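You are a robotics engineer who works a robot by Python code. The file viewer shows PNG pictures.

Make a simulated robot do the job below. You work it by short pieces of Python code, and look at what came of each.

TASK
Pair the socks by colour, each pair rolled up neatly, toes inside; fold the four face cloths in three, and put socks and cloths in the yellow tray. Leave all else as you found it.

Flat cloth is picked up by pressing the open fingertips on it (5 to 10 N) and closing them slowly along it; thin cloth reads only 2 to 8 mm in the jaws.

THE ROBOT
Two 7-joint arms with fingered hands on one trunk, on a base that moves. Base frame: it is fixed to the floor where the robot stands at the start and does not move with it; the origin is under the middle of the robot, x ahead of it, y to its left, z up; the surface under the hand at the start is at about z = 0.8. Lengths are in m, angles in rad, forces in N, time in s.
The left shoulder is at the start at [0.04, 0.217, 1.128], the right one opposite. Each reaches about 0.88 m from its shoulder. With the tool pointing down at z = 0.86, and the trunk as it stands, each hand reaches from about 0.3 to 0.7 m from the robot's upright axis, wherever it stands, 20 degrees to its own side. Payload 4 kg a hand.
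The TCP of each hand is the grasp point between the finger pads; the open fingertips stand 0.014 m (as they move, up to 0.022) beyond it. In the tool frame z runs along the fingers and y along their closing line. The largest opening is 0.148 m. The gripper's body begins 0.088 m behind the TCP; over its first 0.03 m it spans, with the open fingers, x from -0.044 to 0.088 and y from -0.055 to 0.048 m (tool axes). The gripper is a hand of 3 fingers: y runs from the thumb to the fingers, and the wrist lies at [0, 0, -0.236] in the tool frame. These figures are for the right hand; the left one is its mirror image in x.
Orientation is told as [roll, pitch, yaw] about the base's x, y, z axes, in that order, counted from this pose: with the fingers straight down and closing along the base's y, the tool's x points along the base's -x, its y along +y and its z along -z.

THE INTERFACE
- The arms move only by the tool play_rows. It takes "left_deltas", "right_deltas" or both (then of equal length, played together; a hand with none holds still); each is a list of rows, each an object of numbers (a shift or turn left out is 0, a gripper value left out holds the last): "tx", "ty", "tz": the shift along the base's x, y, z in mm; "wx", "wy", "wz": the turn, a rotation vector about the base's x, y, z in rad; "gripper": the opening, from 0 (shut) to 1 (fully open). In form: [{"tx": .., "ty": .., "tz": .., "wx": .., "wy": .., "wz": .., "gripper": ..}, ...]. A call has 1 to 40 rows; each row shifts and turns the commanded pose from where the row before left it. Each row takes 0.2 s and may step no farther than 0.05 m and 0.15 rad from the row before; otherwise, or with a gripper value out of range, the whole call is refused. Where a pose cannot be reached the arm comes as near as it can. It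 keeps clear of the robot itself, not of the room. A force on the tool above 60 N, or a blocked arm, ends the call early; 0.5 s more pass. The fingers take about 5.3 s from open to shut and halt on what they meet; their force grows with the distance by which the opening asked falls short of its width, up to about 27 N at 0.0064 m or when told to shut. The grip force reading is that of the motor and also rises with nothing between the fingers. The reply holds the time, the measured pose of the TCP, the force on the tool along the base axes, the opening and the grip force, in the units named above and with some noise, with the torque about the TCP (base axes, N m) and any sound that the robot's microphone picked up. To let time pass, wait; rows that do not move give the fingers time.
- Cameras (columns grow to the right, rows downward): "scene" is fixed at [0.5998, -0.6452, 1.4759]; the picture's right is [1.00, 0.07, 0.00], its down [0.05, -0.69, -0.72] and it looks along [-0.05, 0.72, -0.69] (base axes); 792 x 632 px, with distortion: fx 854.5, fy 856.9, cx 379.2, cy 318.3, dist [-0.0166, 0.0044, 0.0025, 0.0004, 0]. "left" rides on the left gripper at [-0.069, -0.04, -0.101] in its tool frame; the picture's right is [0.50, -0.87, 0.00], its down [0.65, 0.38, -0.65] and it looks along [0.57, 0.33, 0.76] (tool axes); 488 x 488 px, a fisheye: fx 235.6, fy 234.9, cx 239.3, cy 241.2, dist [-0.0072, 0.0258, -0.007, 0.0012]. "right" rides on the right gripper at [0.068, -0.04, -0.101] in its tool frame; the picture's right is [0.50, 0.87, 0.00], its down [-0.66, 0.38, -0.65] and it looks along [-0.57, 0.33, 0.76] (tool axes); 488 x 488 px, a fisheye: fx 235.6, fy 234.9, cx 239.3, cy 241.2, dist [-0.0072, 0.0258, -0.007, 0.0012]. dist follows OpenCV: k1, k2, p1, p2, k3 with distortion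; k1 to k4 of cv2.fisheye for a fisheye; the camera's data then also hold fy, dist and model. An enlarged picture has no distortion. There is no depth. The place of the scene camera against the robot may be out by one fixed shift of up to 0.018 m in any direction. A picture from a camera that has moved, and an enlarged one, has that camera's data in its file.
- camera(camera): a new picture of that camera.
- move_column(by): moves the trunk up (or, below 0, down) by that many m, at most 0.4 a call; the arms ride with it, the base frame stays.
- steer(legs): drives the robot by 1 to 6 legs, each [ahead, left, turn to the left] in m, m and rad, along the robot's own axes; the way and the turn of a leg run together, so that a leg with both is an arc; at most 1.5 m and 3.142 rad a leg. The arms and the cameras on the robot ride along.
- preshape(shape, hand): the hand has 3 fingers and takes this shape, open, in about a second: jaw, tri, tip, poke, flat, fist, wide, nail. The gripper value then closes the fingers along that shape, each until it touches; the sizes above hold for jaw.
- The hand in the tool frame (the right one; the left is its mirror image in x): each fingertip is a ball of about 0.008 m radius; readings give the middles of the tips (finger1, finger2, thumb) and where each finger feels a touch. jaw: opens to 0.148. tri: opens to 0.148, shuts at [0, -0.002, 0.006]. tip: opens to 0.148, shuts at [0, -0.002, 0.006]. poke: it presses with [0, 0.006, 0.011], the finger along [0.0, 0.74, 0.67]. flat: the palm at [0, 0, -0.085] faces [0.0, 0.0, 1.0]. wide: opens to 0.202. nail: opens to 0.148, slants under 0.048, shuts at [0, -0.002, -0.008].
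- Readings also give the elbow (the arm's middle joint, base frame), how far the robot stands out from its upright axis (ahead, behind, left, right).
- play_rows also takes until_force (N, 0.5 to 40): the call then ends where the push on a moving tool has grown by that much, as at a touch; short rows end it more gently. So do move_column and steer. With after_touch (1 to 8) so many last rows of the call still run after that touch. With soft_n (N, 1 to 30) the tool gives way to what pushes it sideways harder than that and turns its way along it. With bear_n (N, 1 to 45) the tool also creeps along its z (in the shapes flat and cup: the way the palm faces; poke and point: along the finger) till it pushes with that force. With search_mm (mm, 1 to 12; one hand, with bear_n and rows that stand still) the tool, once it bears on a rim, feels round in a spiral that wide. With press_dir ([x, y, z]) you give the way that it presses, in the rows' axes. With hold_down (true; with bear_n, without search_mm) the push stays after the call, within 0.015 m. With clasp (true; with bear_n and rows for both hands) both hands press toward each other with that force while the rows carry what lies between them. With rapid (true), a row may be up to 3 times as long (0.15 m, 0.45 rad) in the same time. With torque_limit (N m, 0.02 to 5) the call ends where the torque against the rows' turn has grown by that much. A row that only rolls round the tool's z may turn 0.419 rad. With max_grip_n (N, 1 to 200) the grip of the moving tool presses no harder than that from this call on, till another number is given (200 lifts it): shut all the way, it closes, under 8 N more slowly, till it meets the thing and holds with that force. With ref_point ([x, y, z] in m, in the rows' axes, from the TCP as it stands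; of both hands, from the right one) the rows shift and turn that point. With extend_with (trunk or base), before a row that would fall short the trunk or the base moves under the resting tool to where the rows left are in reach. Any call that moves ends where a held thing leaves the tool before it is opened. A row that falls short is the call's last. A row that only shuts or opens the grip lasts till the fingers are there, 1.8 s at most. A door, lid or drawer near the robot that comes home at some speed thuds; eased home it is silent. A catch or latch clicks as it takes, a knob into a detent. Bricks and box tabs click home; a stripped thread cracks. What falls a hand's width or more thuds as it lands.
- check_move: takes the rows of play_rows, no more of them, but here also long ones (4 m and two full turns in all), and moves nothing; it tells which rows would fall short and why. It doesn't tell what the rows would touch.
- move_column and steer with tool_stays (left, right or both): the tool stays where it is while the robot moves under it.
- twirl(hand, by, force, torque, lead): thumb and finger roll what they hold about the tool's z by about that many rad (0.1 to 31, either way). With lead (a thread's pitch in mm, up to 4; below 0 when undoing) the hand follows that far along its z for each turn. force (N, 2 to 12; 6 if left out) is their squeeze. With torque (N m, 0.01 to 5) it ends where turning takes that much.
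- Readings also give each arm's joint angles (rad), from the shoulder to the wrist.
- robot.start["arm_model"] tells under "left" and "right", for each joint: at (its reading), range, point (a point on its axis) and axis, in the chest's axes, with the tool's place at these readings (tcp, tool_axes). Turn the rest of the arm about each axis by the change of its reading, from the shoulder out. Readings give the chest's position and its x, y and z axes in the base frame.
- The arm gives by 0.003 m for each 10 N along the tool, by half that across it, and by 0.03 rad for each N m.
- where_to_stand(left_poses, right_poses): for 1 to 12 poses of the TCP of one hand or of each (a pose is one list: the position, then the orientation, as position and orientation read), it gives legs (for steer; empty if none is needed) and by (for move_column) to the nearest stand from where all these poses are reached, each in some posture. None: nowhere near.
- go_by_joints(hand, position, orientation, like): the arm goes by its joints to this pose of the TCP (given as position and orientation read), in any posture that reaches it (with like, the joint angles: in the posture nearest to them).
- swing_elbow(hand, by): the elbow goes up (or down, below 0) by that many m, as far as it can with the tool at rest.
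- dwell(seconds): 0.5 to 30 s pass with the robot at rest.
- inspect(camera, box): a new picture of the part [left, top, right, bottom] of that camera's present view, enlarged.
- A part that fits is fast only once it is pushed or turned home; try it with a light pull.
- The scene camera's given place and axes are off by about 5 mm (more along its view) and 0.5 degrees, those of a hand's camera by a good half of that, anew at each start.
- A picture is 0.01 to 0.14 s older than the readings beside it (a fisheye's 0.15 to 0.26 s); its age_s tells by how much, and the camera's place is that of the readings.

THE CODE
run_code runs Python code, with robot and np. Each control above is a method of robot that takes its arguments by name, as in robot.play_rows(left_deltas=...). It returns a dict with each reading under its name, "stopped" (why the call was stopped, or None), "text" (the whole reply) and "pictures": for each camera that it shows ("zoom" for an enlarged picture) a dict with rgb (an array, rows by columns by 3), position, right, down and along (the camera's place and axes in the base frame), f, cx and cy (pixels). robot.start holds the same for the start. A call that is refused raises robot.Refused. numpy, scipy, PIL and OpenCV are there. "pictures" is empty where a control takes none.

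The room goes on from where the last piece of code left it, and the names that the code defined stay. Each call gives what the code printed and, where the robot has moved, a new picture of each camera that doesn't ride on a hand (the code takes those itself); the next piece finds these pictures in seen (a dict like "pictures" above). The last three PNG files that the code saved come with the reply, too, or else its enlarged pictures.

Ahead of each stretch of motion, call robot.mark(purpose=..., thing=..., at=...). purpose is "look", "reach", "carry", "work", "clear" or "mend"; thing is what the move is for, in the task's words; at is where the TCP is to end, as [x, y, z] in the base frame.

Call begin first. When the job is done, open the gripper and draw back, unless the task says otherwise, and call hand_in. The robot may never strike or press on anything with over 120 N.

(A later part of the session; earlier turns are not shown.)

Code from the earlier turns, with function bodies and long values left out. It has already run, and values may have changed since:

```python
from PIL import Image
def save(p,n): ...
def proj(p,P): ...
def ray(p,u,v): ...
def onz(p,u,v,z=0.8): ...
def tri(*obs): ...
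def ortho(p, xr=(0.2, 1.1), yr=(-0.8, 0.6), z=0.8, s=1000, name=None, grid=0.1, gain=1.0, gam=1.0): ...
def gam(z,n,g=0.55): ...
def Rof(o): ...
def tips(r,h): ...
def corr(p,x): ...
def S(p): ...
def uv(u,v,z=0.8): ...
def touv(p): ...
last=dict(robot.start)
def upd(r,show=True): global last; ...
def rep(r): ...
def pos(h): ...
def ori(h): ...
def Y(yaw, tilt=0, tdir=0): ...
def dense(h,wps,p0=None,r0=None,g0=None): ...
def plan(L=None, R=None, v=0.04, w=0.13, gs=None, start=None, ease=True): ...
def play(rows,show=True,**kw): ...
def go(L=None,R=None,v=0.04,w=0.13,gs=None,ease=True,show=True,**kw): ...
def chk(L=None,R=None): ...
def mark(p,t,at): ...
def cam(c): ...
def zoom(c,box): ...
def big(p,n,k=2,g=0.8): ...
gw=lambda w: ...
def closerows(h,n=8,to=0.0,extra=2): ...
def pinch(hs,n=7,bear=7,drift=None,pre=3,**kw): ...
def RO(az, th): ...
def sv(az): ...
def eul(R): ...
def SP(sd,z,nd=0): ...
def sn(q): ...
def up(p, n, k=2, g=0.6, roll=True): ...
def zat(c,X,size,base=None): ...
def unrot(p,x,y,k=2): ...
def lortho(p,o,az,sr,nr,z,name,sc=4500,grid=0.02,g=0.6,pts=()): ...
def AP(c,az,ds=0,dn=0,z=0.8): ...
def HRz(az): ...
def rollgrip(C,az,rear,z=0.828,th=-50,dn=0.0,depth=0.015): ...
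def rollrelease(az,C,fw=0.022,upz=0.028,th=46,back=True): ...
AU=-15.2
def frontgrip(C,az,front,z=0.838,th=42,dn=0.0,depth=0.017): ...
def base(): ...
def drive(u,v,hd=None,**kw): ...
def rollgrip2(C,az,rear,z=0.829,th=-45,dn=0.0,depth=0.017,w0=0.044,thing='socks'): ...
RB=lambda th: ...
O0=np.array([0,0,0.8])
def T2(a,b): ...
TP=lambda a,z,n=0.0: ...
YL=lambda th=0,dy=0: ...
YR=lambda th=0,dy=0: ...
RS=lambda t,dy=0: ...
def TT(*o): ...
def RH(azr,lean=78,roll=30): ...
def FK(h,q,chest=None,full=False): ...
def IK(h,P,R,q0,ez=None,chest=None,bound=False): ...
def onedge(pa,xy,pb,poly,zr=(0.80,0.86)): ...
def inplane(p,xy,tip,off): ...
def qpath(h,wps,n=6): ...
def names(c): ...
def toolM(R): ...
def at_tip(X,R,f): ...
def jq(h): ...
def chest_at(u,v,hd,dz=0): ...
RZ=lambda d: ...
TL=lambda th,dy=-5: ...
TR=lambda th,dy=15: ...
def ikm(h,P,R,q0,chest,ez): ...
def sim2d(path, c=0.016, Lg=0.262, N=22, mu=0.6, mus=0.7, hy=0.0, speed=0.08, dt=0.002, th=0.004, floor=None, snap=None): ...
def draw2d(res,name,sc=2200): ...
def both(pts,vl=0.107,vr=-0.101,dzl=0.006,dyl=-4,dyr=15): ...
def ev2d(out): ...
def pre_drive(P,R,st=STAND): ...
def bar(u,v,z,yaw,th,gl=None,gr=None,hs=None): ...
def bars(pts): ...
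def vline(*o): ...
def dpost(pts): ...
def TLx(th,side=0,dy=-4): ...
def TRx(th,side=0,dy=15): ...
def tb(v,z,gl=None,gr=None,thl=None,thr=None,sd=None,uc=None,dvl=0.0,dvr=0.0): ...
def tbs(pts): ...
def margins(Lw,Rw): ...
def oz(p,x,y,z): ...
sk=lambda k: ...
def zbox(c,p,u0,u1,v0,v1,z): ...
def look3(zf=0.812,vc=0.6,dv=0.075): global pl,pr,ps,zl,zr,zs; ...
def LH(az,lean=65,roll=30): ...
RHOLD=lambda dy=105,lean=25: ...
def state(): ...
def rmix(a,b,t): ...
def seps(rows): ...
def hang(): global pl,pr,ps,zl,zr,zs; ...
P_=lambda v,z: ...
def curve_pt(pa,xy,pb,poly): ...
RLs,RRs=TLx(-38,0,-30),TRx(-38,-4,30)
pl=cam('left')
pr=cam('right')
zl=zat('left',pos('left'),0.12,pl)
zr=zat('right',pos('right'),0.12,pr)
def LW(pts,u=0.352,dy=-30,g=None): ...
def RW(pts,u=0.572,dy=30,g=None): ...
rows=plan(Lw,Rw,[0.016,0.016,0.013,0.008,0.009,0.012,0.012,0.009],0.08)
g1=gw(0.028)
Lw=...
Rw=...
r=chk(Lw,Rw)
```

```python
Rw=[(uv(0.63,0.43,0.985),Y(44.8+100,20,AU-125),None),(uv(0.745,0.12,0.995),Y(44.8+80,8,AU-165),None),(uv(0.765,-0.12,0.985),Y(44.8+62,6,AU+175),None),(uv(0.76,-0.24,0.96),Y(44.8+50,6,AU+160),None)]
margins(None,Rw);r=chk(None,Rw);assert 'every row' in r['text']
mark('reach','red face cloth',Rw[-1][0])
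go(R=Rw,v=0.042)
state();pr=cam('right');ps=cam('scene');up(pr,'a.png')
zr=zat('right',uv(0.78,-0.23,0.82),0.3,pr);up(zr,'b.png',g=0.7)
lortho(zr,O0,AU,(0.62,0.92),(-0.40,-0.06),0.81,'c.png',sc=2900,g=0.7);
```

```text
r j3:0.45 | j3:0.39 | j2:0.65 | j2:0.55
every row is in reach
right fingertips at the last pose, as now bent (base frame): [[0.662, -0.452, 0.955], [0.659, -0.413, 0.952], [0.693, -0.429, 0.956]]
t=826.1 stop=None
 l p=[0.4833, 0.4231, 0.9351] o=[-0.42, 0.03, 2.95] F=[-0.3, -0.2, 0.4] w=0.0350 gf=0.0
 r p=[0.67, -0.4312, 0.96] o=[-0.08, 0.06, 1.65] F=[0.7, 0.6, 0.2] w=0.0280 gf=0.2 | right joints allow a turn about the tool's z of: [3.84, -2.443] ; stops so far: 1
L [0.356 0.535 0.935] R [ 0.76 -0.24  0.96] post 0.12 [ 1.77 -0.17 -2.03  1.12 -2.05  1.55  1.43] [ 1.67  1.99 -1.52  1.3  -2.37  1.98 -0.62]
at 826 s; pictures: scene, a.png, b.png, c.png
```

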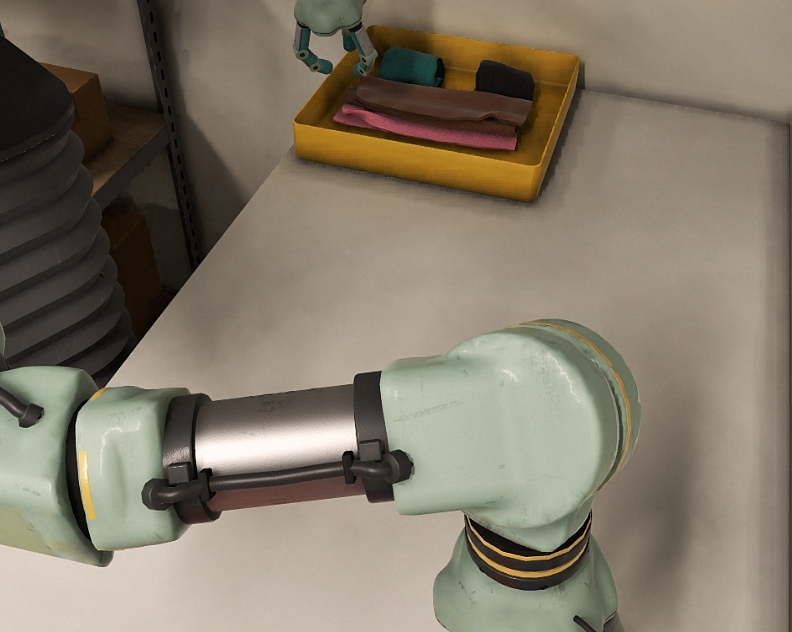

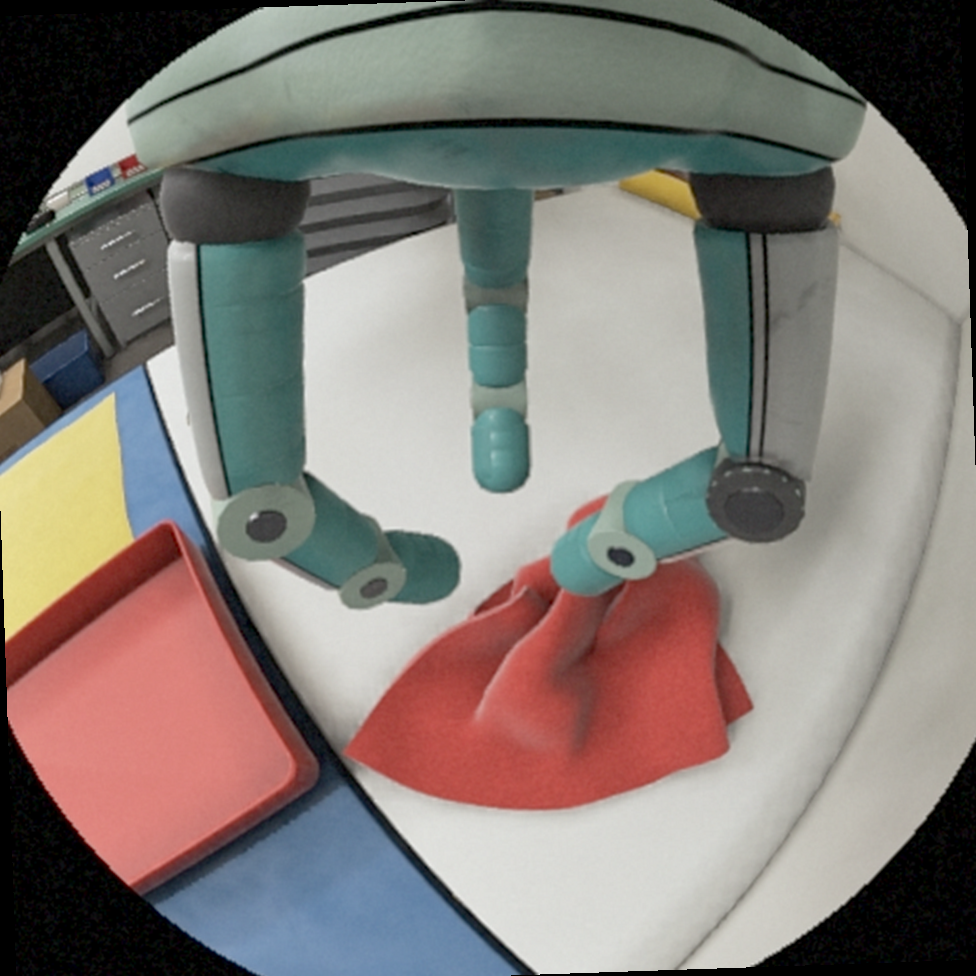

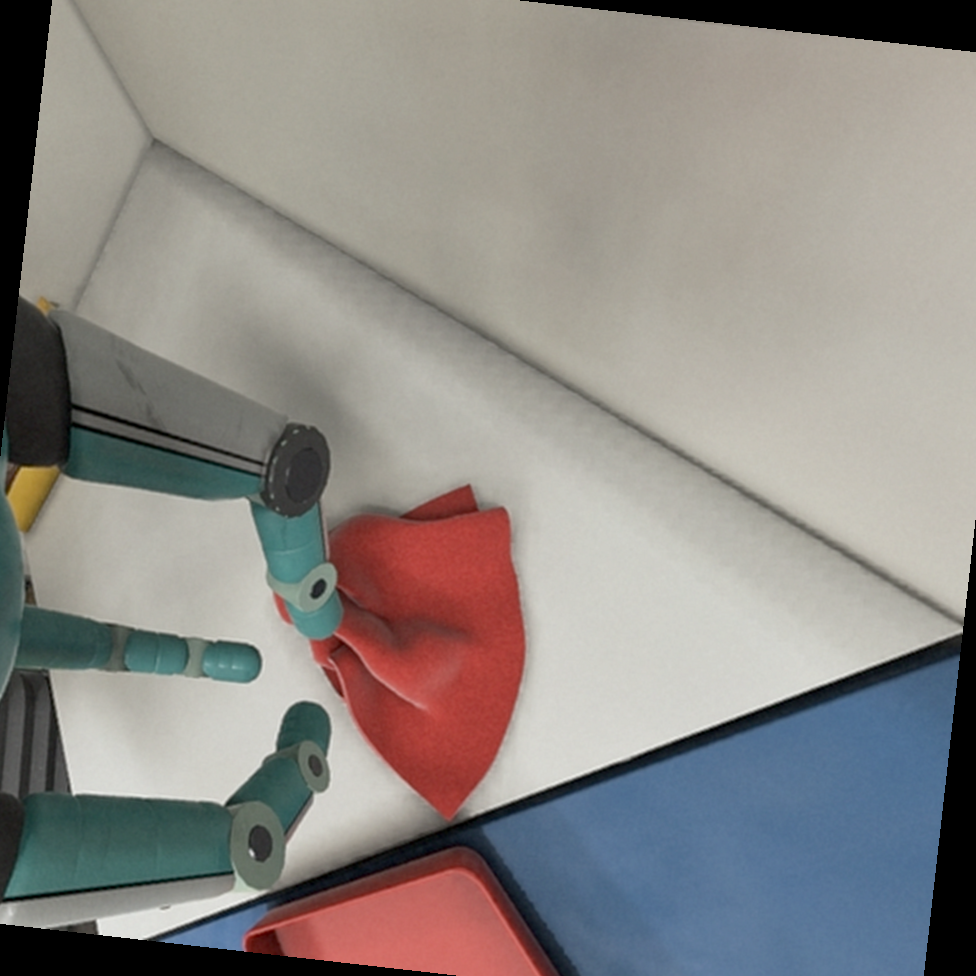

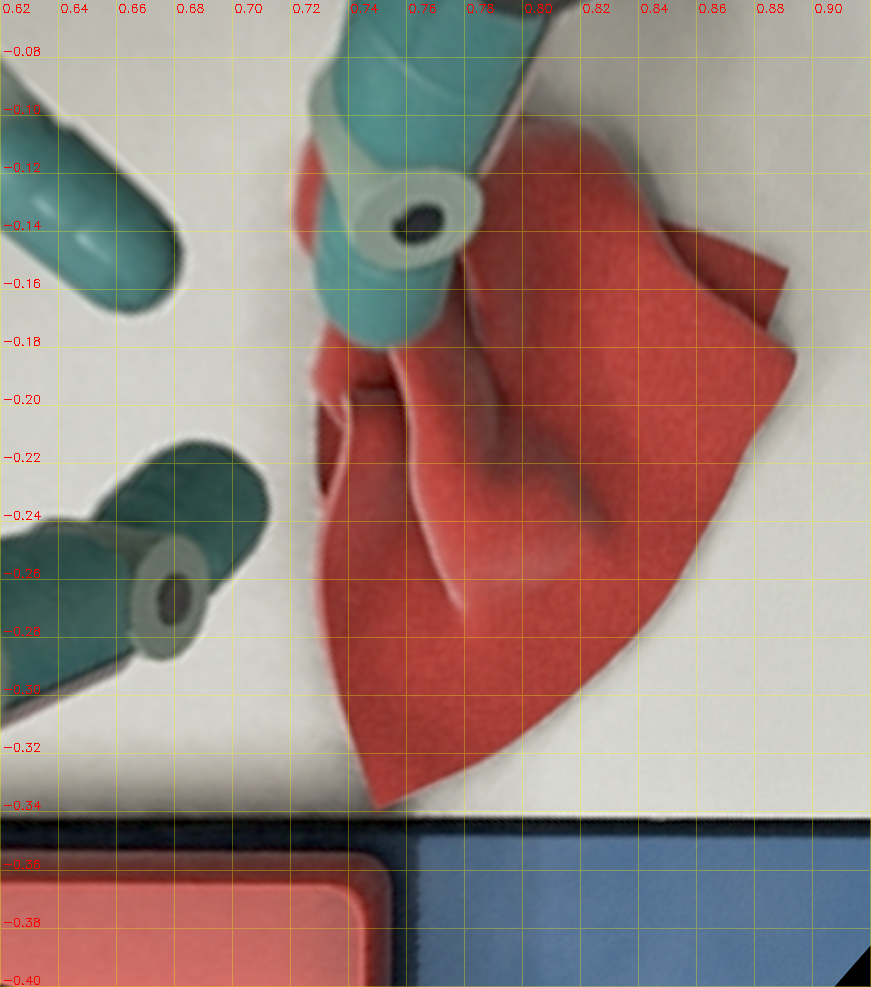

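```python
Rb=Y(44.8+28,8,AU+120)
Rw=[(uv(0.766,-0.29,0.905),Rb,None),(uv(0.767,-0.302,0.868),Rb,gw(0.03))]
margins(None,Rw);r=chk(None,Rw);assert 'every row' in r['text']
mark('reach','red face cloth',Rw[-1][0])
go(R=Rw,v=0.025)
pr0=pr;zr0=zr
pr=cam('right');zr=zat('right',uv(0.76,-0.32,0.81),0.11,pr);up(zr,'a.png',g=0.7);up(pr,'c.png')
lortho(zr,O0,AU,(0.70,0.83),(-0.38,-0.26),0.805,'b.png',sc=6000,grid=0.01,g=0.7)
print([touv(t).round(3) for t in tips(last,'right')],jq('right'),touv(last['right_elbow']))
```

```text
r j2:0.62 | j2:0.67
every row is in reach
right fingertips at the last pose, as now bent (base frame): [[0.645, -0.508, 0.864], [0.657, -0.472, 0.859], [0.683, -0.499, 0.864]]
t=827.9 stop=None
 l p=[0.4833, 0.4226, 0.9353] o=[-0.42, 0.03, 2.95] F=[-0.3, 0.0, -0.1] w=0.0350 gf=0.1
 r p=[0.6615, -0.4927, 0.8679] o=[-0.08, 0.12, 1.27] F=[0.9, 0.1, 1.4] w=0.0280 gf=0.0 | right joints allow a turn about the tool's z of: [3.491, -2.793] ; stops so far: 1
[array([ 0.757, -0.322,  0.864]), array([ 0.757, -0.283,  0.859]), array([ 0.79 , -0.304,  0.863])] [ 1.897  1.979 -1.885  1.08  -2.347  1.744 -0.295] [ 0.4687 -0.2986  1.128 ]
at 828 s; pictures: scene, a.png, c.png, b.png
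```

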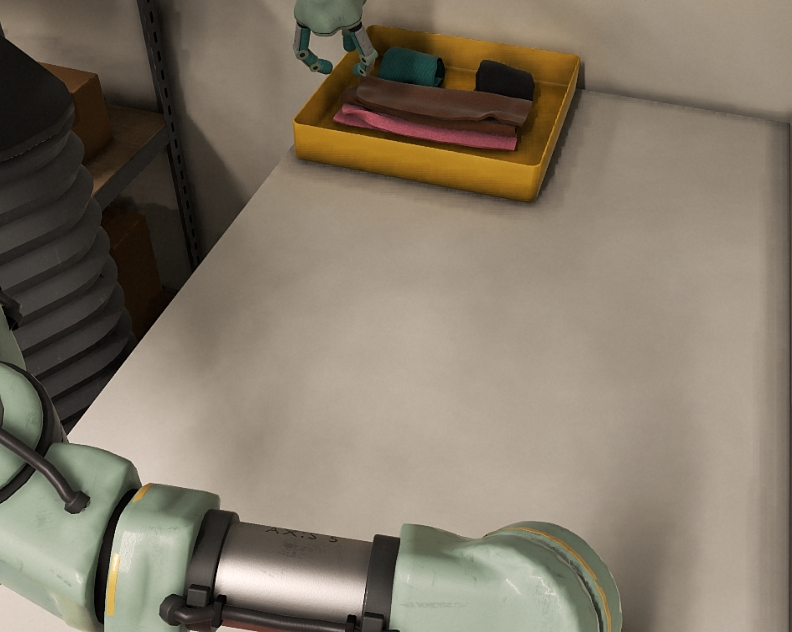

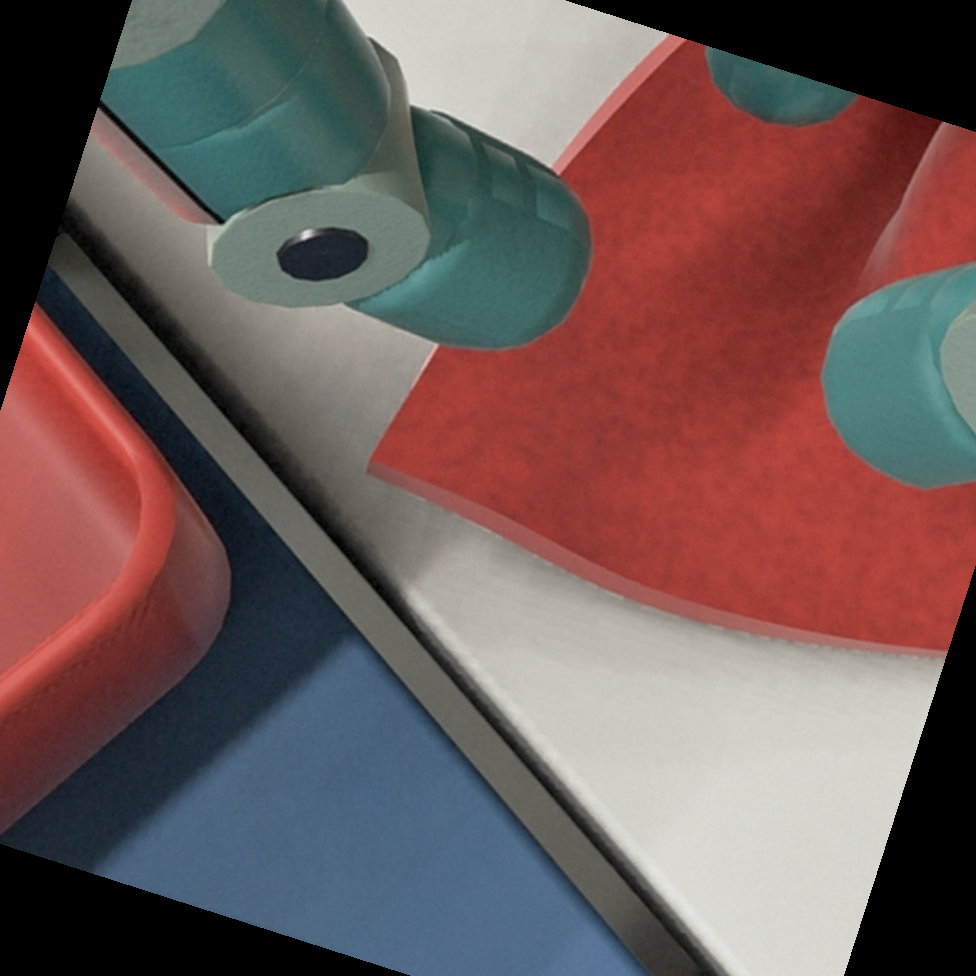

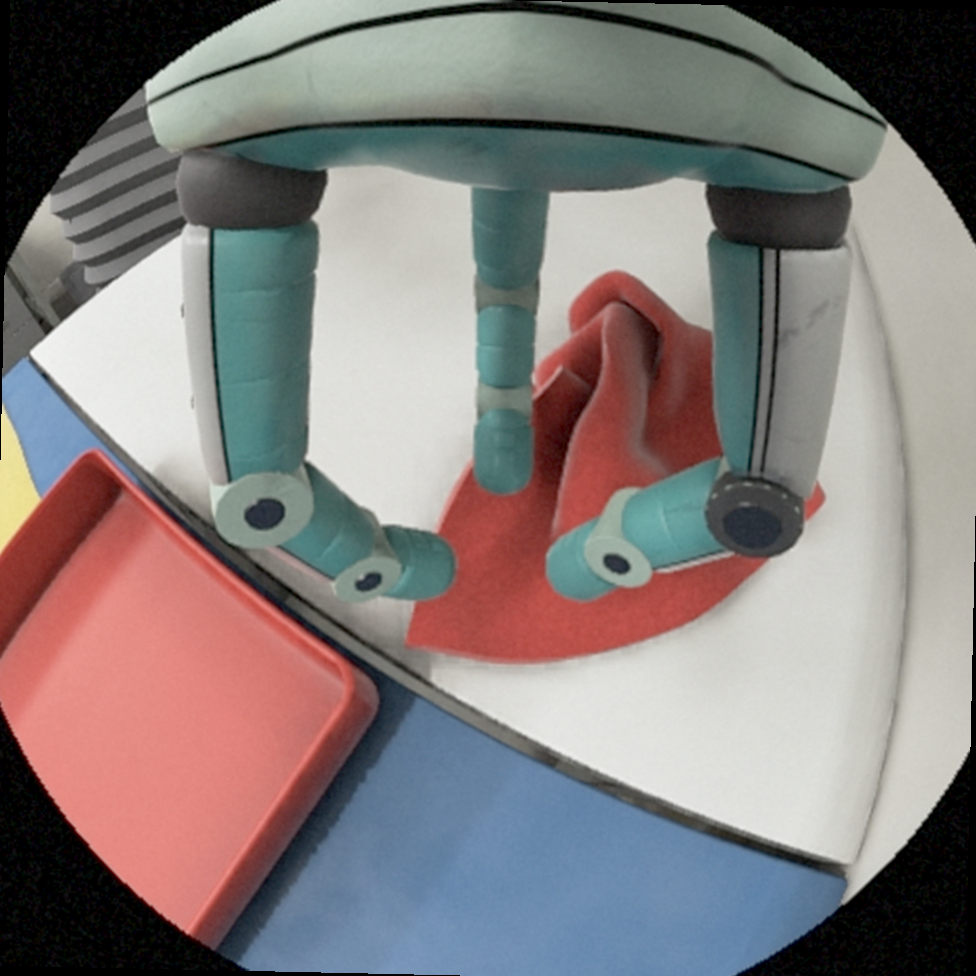

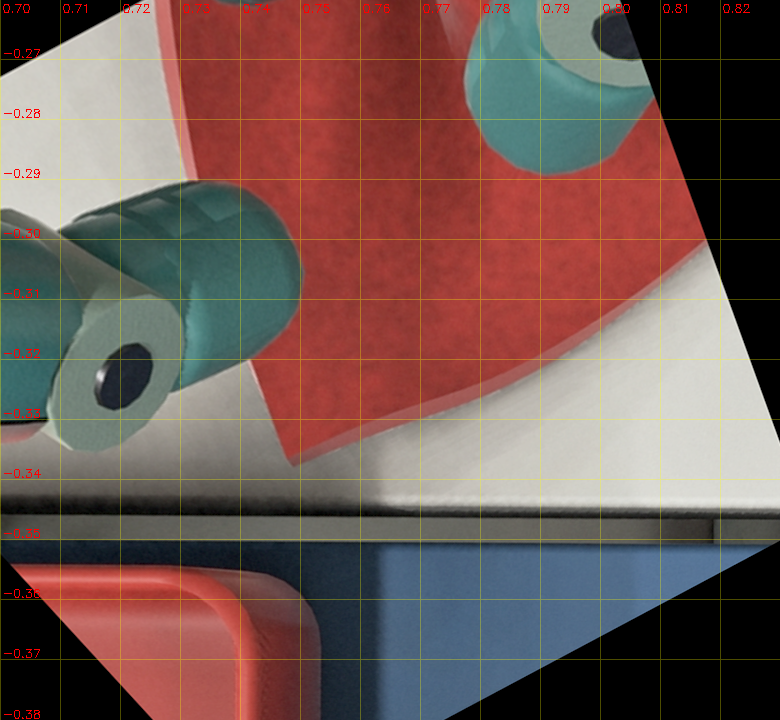

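```python
mark('reach','red face cloth',uv(0.7645,-0.303,0.816))
go(R=[(uv(0.7645,-0.303,0.832),Y(44.8+28,6,AU+120),None)],v=0.018)
play({'right_deltas':[dict(tz=-3)]*7},until_force=4)
print([touv(t).round(3) for t in tips(last,'right')])
pinch(['right'])
print([touv(t).round(3) for t in tips(last,'right')])
pr=cam('right');zr=zat('right',pos('right'),0.12,pr);up(zr,'a.png')
```

```text
t=829.3 stop=None
 l p=[0.4831, 0.4226, 0.9353] o=[-0.42, 0.03, 2.95] F=[-0.1, -0.1, 0.0] w=0.0350 gf=0.1
 r p=[0.6581, -0.4923, 0.8322] o=[-0.06, 0.09, 1.27] F=[0.6, -0.9, 0.5] w=0.0280 gf=0.0 | right joints allow a turn about the tool's z of: [3.491, -2.793] ; stops so far: 1
t=831.2 stop=stopped in row 7 (right hand): the force on the tool changed by as much as was asked; the commanded pose now lies on the row's line, as far along as the tool got
 l p=[0.4833, 0.4224, 0.9352] o=[-0.42, 0.03, 2.95] F=[-0.6, 0.4, -0.2] w=0.0350 gf=0.0
 r p=[0.658, -0.4927, 0.819] o=[-0.06, 0.09, 1.27] F=[-0.5, -0.9, 3.2] w=0.0287 gf=0.1 | right joints allow a turn about the tool's z of: [3.491, -2.793] ; stops so far: 1 ; stopped in row 7 (right hand): the force on the tool changed by as much as was asked; the commanded pose now lies on the row's line, as far along as the tool got
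[array([ 0.752, -0.324,  0.814]), array([ 0.754, -0.284,  0.811]), array([ 0.787, -0.304,  0.814])]
t=835.3 stop=None
 l p=[0.4828, 0.423, 0.9353] o=[-0.42, 0.03, 2.95] F=[-0.7, 0.7, -0.2] w=0.0350 gf=0.0
 r p=[0.6587, -0.4935, 0.8123] o=[-0.06, 0.09, 1.27] F=[0.9, 0.6, 7.3] w=0.0132 gf=26.6 | right joints allow a turn about the tool's z of: [3.491, -2.793] ; stops so far: 1
[array([ 0.764, -0.309,  0.812]), array([ 0.764, -0.299,  0.811]), array([ 0.773, -0.304,  0.811])]
at 835 s; pictures: scene, a.png
```

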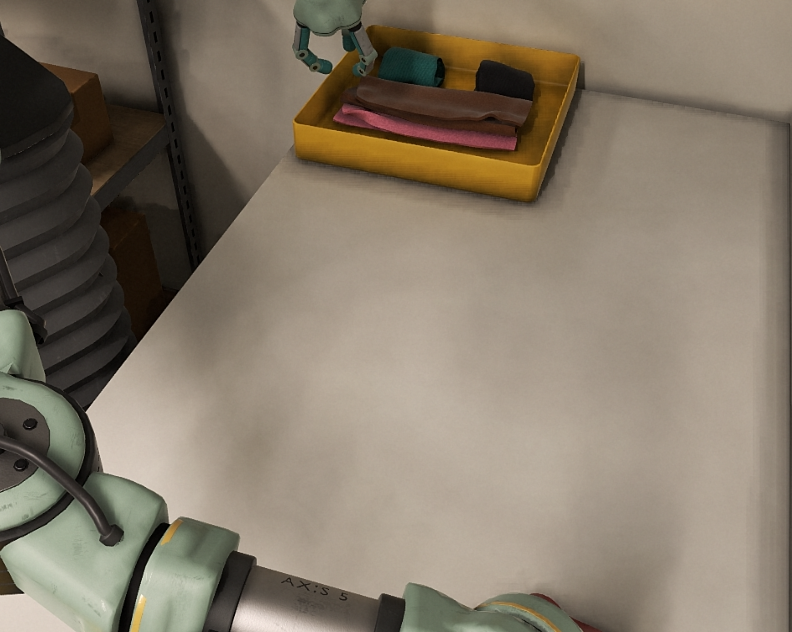

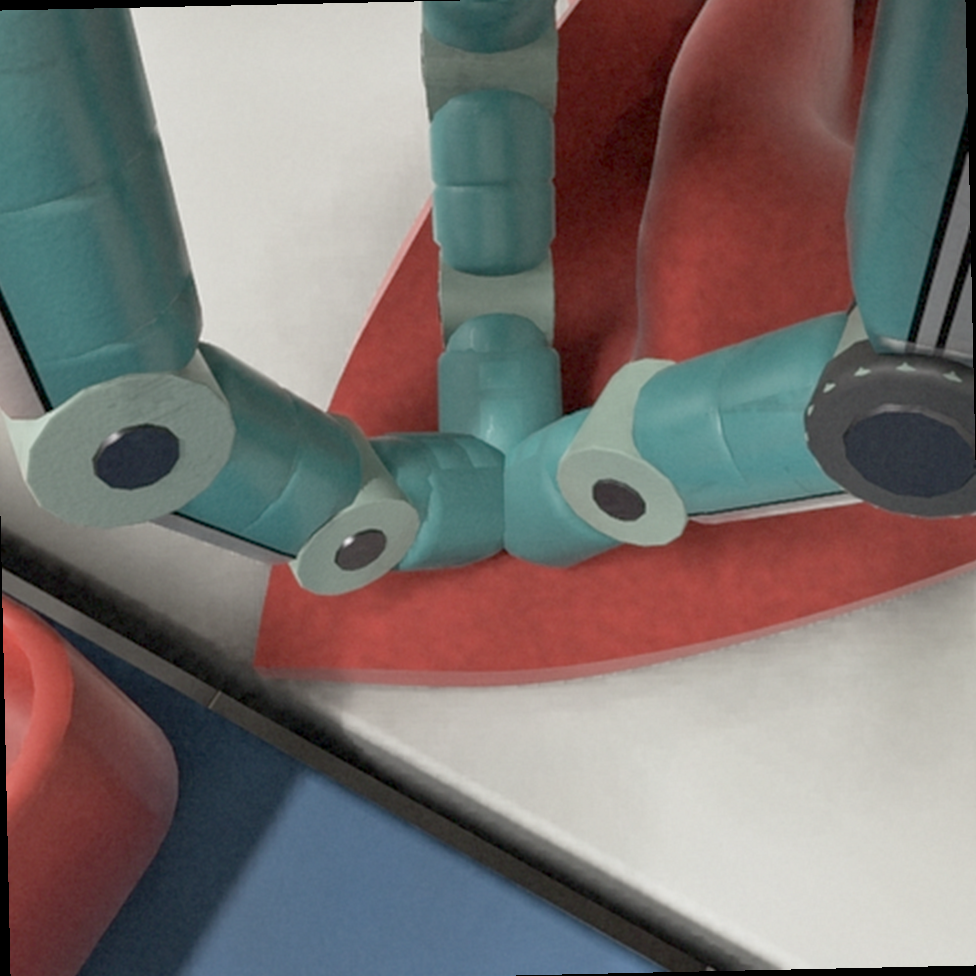

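```python
p0=touv(pos('right'));Rb=Y(44.8+32,2,AU+150)
mark('mend','red face cloth',uv(p0[0]+0.006,p0[1]+0.025,0.84))
Rw=[(uv(p0[0]+0.003,p0[1]+0.012,p0[2]+0.0005),ori('right'),None),(uv(p0[0]+0.006,p0[1]+0.025,p0[2]+0.0005),ori('right'),None),(uv(p0[0]+0.006,p0[1]+0.026,0.828),Rb,gw(0.008)),(uv(p0[0]+0.006,p0[1]+0.026,0.846),Rb,gw(0.038))]
r=chk(None,Rw);assert 'every row' in r['text']
go(R=Rw,v=0.01,gs=0.037)
pr=cam('right');zr=zat('right',uv(0.768,-0.285,0.81),0.11,pr);up(zr,'a.png',g=0.7)
lortho(zr,O0,AU,(0.70,0.83),(-0.35,-0.23),0.805,'b.png',sc=6000,grid=0.01,g=0.7)
print([touv(t).round(3) for t in tips(last,'right')])
```

```text
every row is in reach
right fingertips at the last pose, as now bent (base frame): [[0.669, -0.474, 0.843], [0.671, -0.464, 0.843], [0.679, -0.471, 0.842]]
t=838.0 stop=None
 l p=[0.4833, 0.4226, 0.9353] o=[-0.42, 0.03, 2.95] F=[-0.3, 0.3, 0.1] w=0.0350 gf=0.0
 r p=[0.6707, -0.47, 0.8437] o=[-0.03, 0.02, 1.34] F=[1.5, 0.3, -0.4] w=0.0371 gf=0.1 | right joints allow a turn about the tool's z of: [3.665, -2.618] ; stops so far: 1
[array([ 0.758, -0.302,  0.838]), array([ 0.756, -0.254,  0.837]), array([ 0.798, -0.277,  0.839])]
at 838 s; pictures: scene, a.png, b.png
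```

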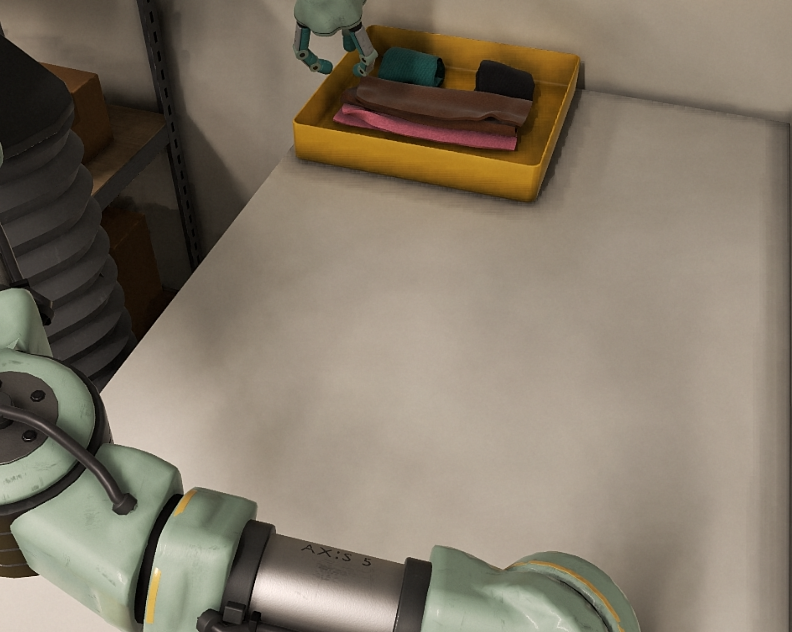

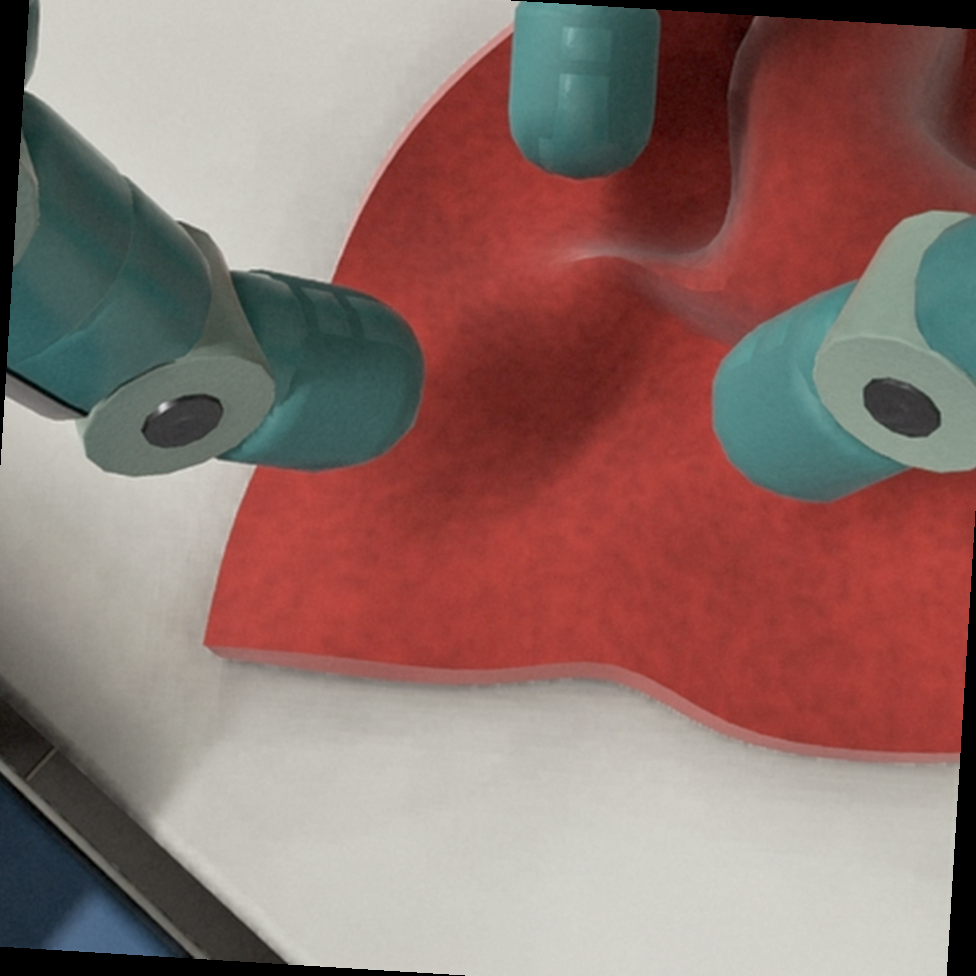

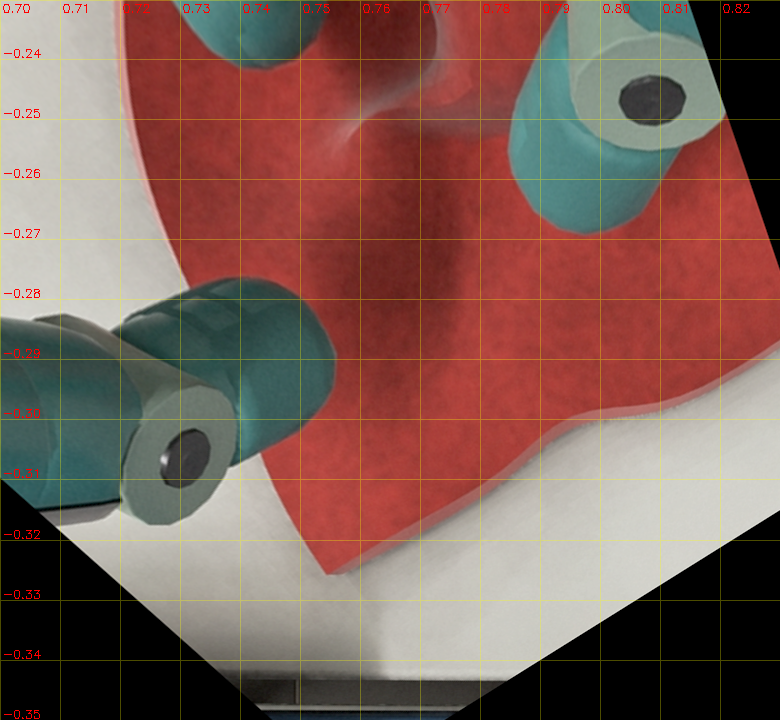

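```python
mark('mend','red face cloth',uv(0.766,-0.285,0.816))
go(R=[(uv(0.766,-0.2845,0.825),Y(44.8+44,0,0),None)],v=0.012)
play({'right_deltas':[dict(tz=-3)]*5},until_force=5)
print([touv(t).round(3) for t in tips(last,'right')])
pinch(['right'],n=10,bear=9,pre=4)
print([touv(t).round(3) for t in tips(last,'right')])
pr=cam('right');zr=zat('right',pos('right'),0.12,pr);up(zr,'a.png')
```

```text
t=840.0 stop=None
 l p=[0.4833, 0.4227, 0.9352] o=[-0.42, 0.03, 2.95] F=[-0.8, 0.3, -0.3] w=0.0350 gf=0.0
 r p=[0.6657, -0.4743, 0.8245] o=[0.0, -0.0, 1.55] F=[1.9, -0.5, 0.5] w=0.0372 gf=0.1 | right joints allow a turn about the tool's z of: [3.84, -2.269] ; stops so far: 1
t=841.4 stop=stopped in row 5 (right hand): the force on the tool changed by as much as was asked; the commanded pose now lies on the row's line, as far along as the tool got
 l p=[0.4834, 0.4223, 0.935] o=[-0.42, 0.03, 2.95] F=[0.1, -0.4, 0.4] w=0.0350 gf=0.1
 r p=[0.6649, -0.4747, 0.8177] o=[0.0, -0.0, 1.55] F=[1.2, -1.6, 3.7] w=0.0381 gf=0.0 | right joints allow a turn about the tool's z of: [3.84, -2.269] ; stops so far: 1 ; stopped in row 5 (right hand): the force on the tool changed by as much as was asked; the commanded pose now lies on the row's line, as far along as the tool got
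[array([ 0.758, -0.31 ,  0.812]), array([ 0.747, -0.264,  0.812]), array([ 0.792, -0.278,  0.812])]
t=845.8 stop=None
 l p=[0.4829, 0.423, 0.9353] o=[-0.42, 0.03, 2.95] F=[-1.4, -0.2, -0.2] w=0.0350 gf=0.0
 r p=[0.6668, -0.4739, 0.8133] o=[0.0, -0.0, 1.55] F=[2.1, -0.8, 8.9] w=0.0203 gf=27.3 | right joints allow a turn about the tool's z of: [3.84, -2.269] ; stops so far: 1
[array([ 0.765, -0.292,  0.812]), array([ 0.761, -0.274,  0.811]), array([ 0.779, -0.28 ,  0.811])]
at 846 s; pictures: scene, a.png
```

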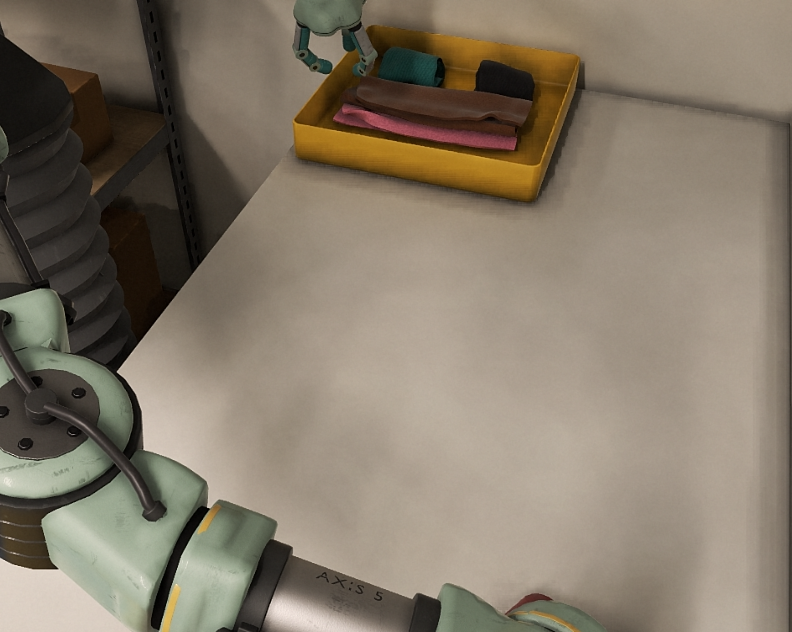

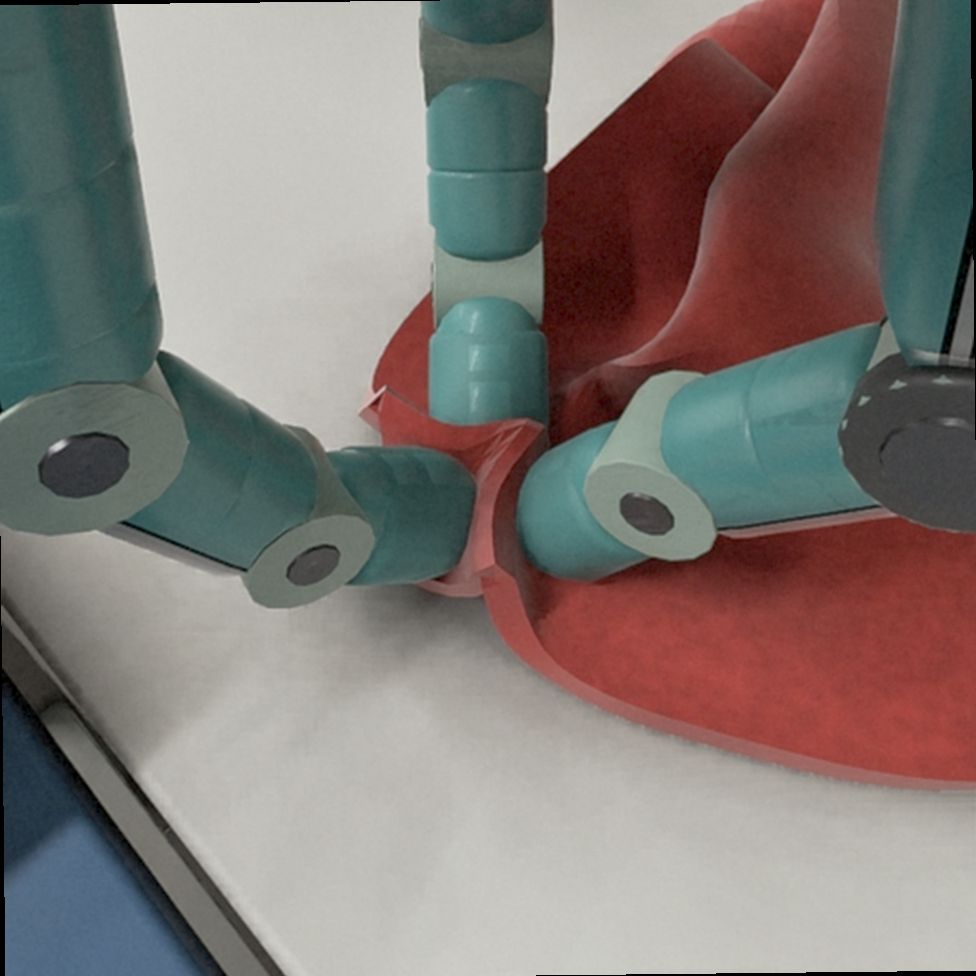

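```python
Rw=[(uv(0.766,-0.28,0.88),Y(44.8+50,3,AU+160),None),(uv(0.765,-0.245,1.04),Y(44.8+100,10,AU+165),None),(uv(0.745,-0.15,1.21),Y(44.8+160,16,AU+175),None)]
margins(None,Rw);r=chk(None,Rw);assert 'every row' in r['text']
mark('carry','red face cloth',Rw[-1][0])
go(R=Rw,v=[0.022,0.032,0.035],w=0.145)
state();pr=cam('right');up(pr,'a.png')
zn=zat('right',uv(0.55,-0.85,0.8),1.0,pr);up(zn,'b.png',g=0.7)
lortho(pr,O0,AU,(0.1,1.0),(-1.6,-0.1),0.803,'c.png',sc=750,grid=0.1,g=0.7);
```

```text
r j2:0.67 | j2:0.47 | j2:0.38
every row is in reach
right fingertips at the last pose, as now bent (base frame): [[0.688, -0.342, 1.207], [0.672, -0.349, 1.204], [0.674, -0.33, 1.201]]
t=850.0 stop=None
 l p=[0.4833, 0.4226, 0.9353] o=[-0.42, 0.03, 2.95] F=[-0.2, 0.2, -0.3] w=0.0350 gf=0.0
 r p=[0.6778, -0.34, 1.2069] o=[0.2, 0.19, -2.69] F=[1.3, 0.5, 0.9] w=0.0190 gf=26.8 | right joints allow a turn about the tool's z of: [5.76, -0.698] ; stops so far: 1
L [0.356 0.534 0.935] R [ 0.743 -0.15   1.207] post 0.12 [ 1.77 -0.17 -2.03  1.12 -2.05  1.55  1.43] [ 0.73  2.11 -0.48  1.38 -2.15  2.15 -2.43]
at 852 s; pictures: scene, a.png, b.png, c.png
```

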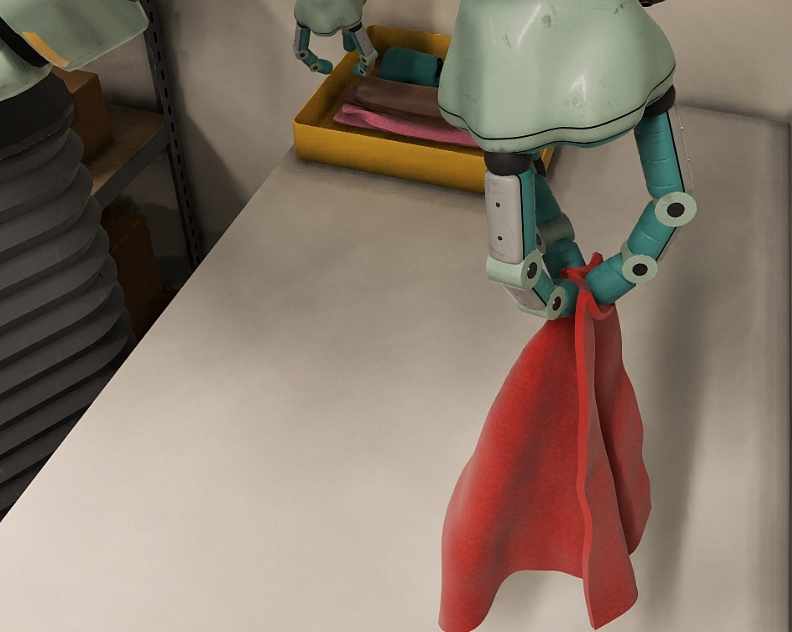

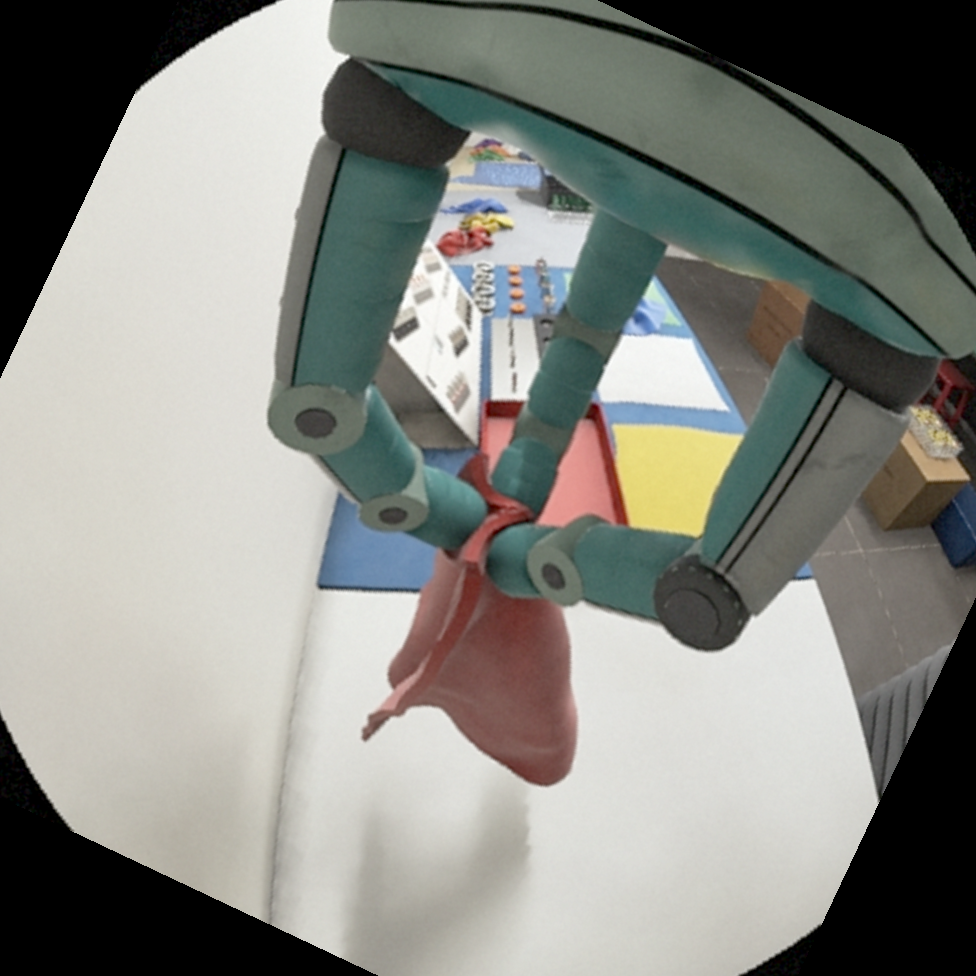

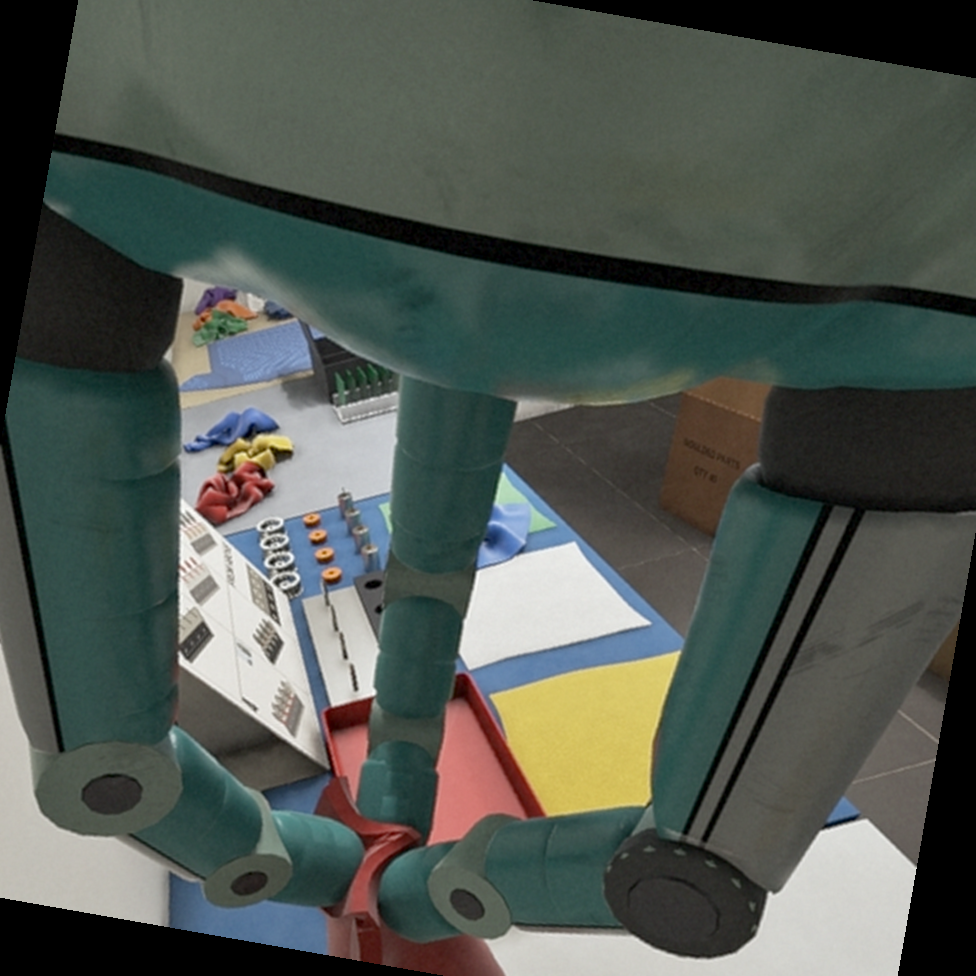

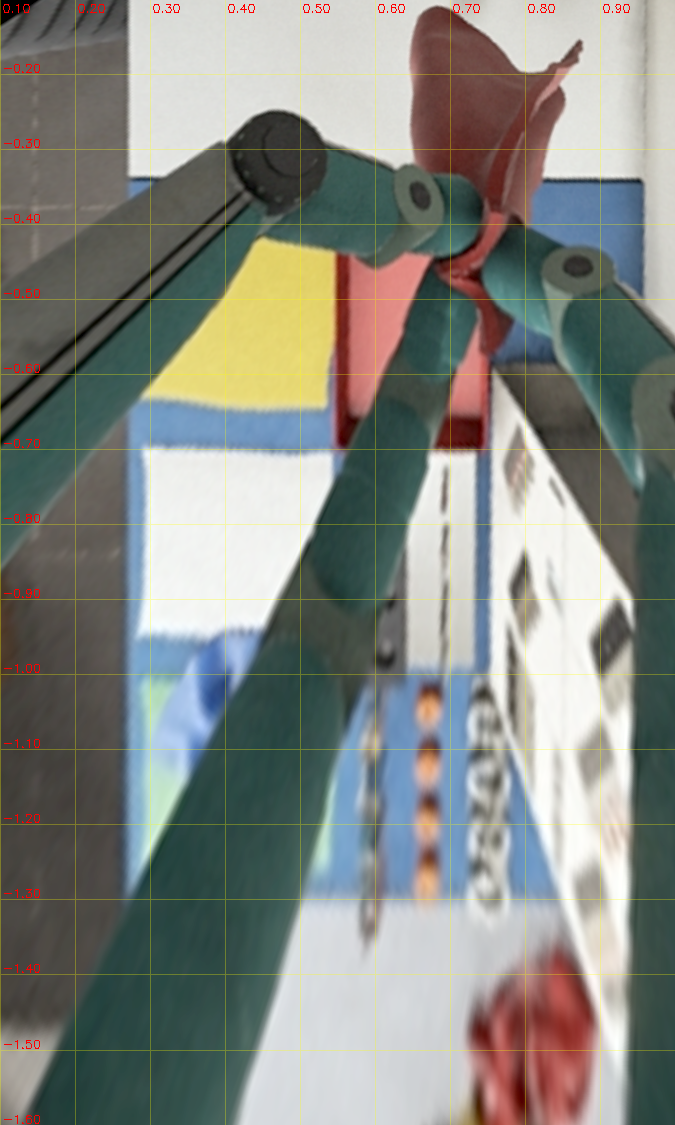

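```python
import inspect as _i
state()
```

```text
L [0.356 0.534 0.935] R [ 0.743 -0.15   1.207] post 0.12 [ 1.77 -0.17 -2.03  1.12 -2.05  1.55  1.43] [ 0.73  2.11 -0.48  1.38 -2.15  2.15 -2.43]
at 852 s; pictures: none, as the robot has not moved
```

```python
ps=cam('scene');big(ps,'a.png',1.6,0.7)
sp=robot.start['pictures'];print(sp.keys())
big(sp['scene'],'b.png',1.6,0.7)
I_=np.hstack([sp['left']['rgb'],sp['right']['rgb']]);Image.fromarray((255*(I_/255.)**0.6).astype(np.uint8)).resize((1952,976),Image.LANCZOS).save('c.png')
```

```text
dict_keys(['scene', 'right', 'left'])
at 855 s; pictures: a.png, b.png, c.png
```

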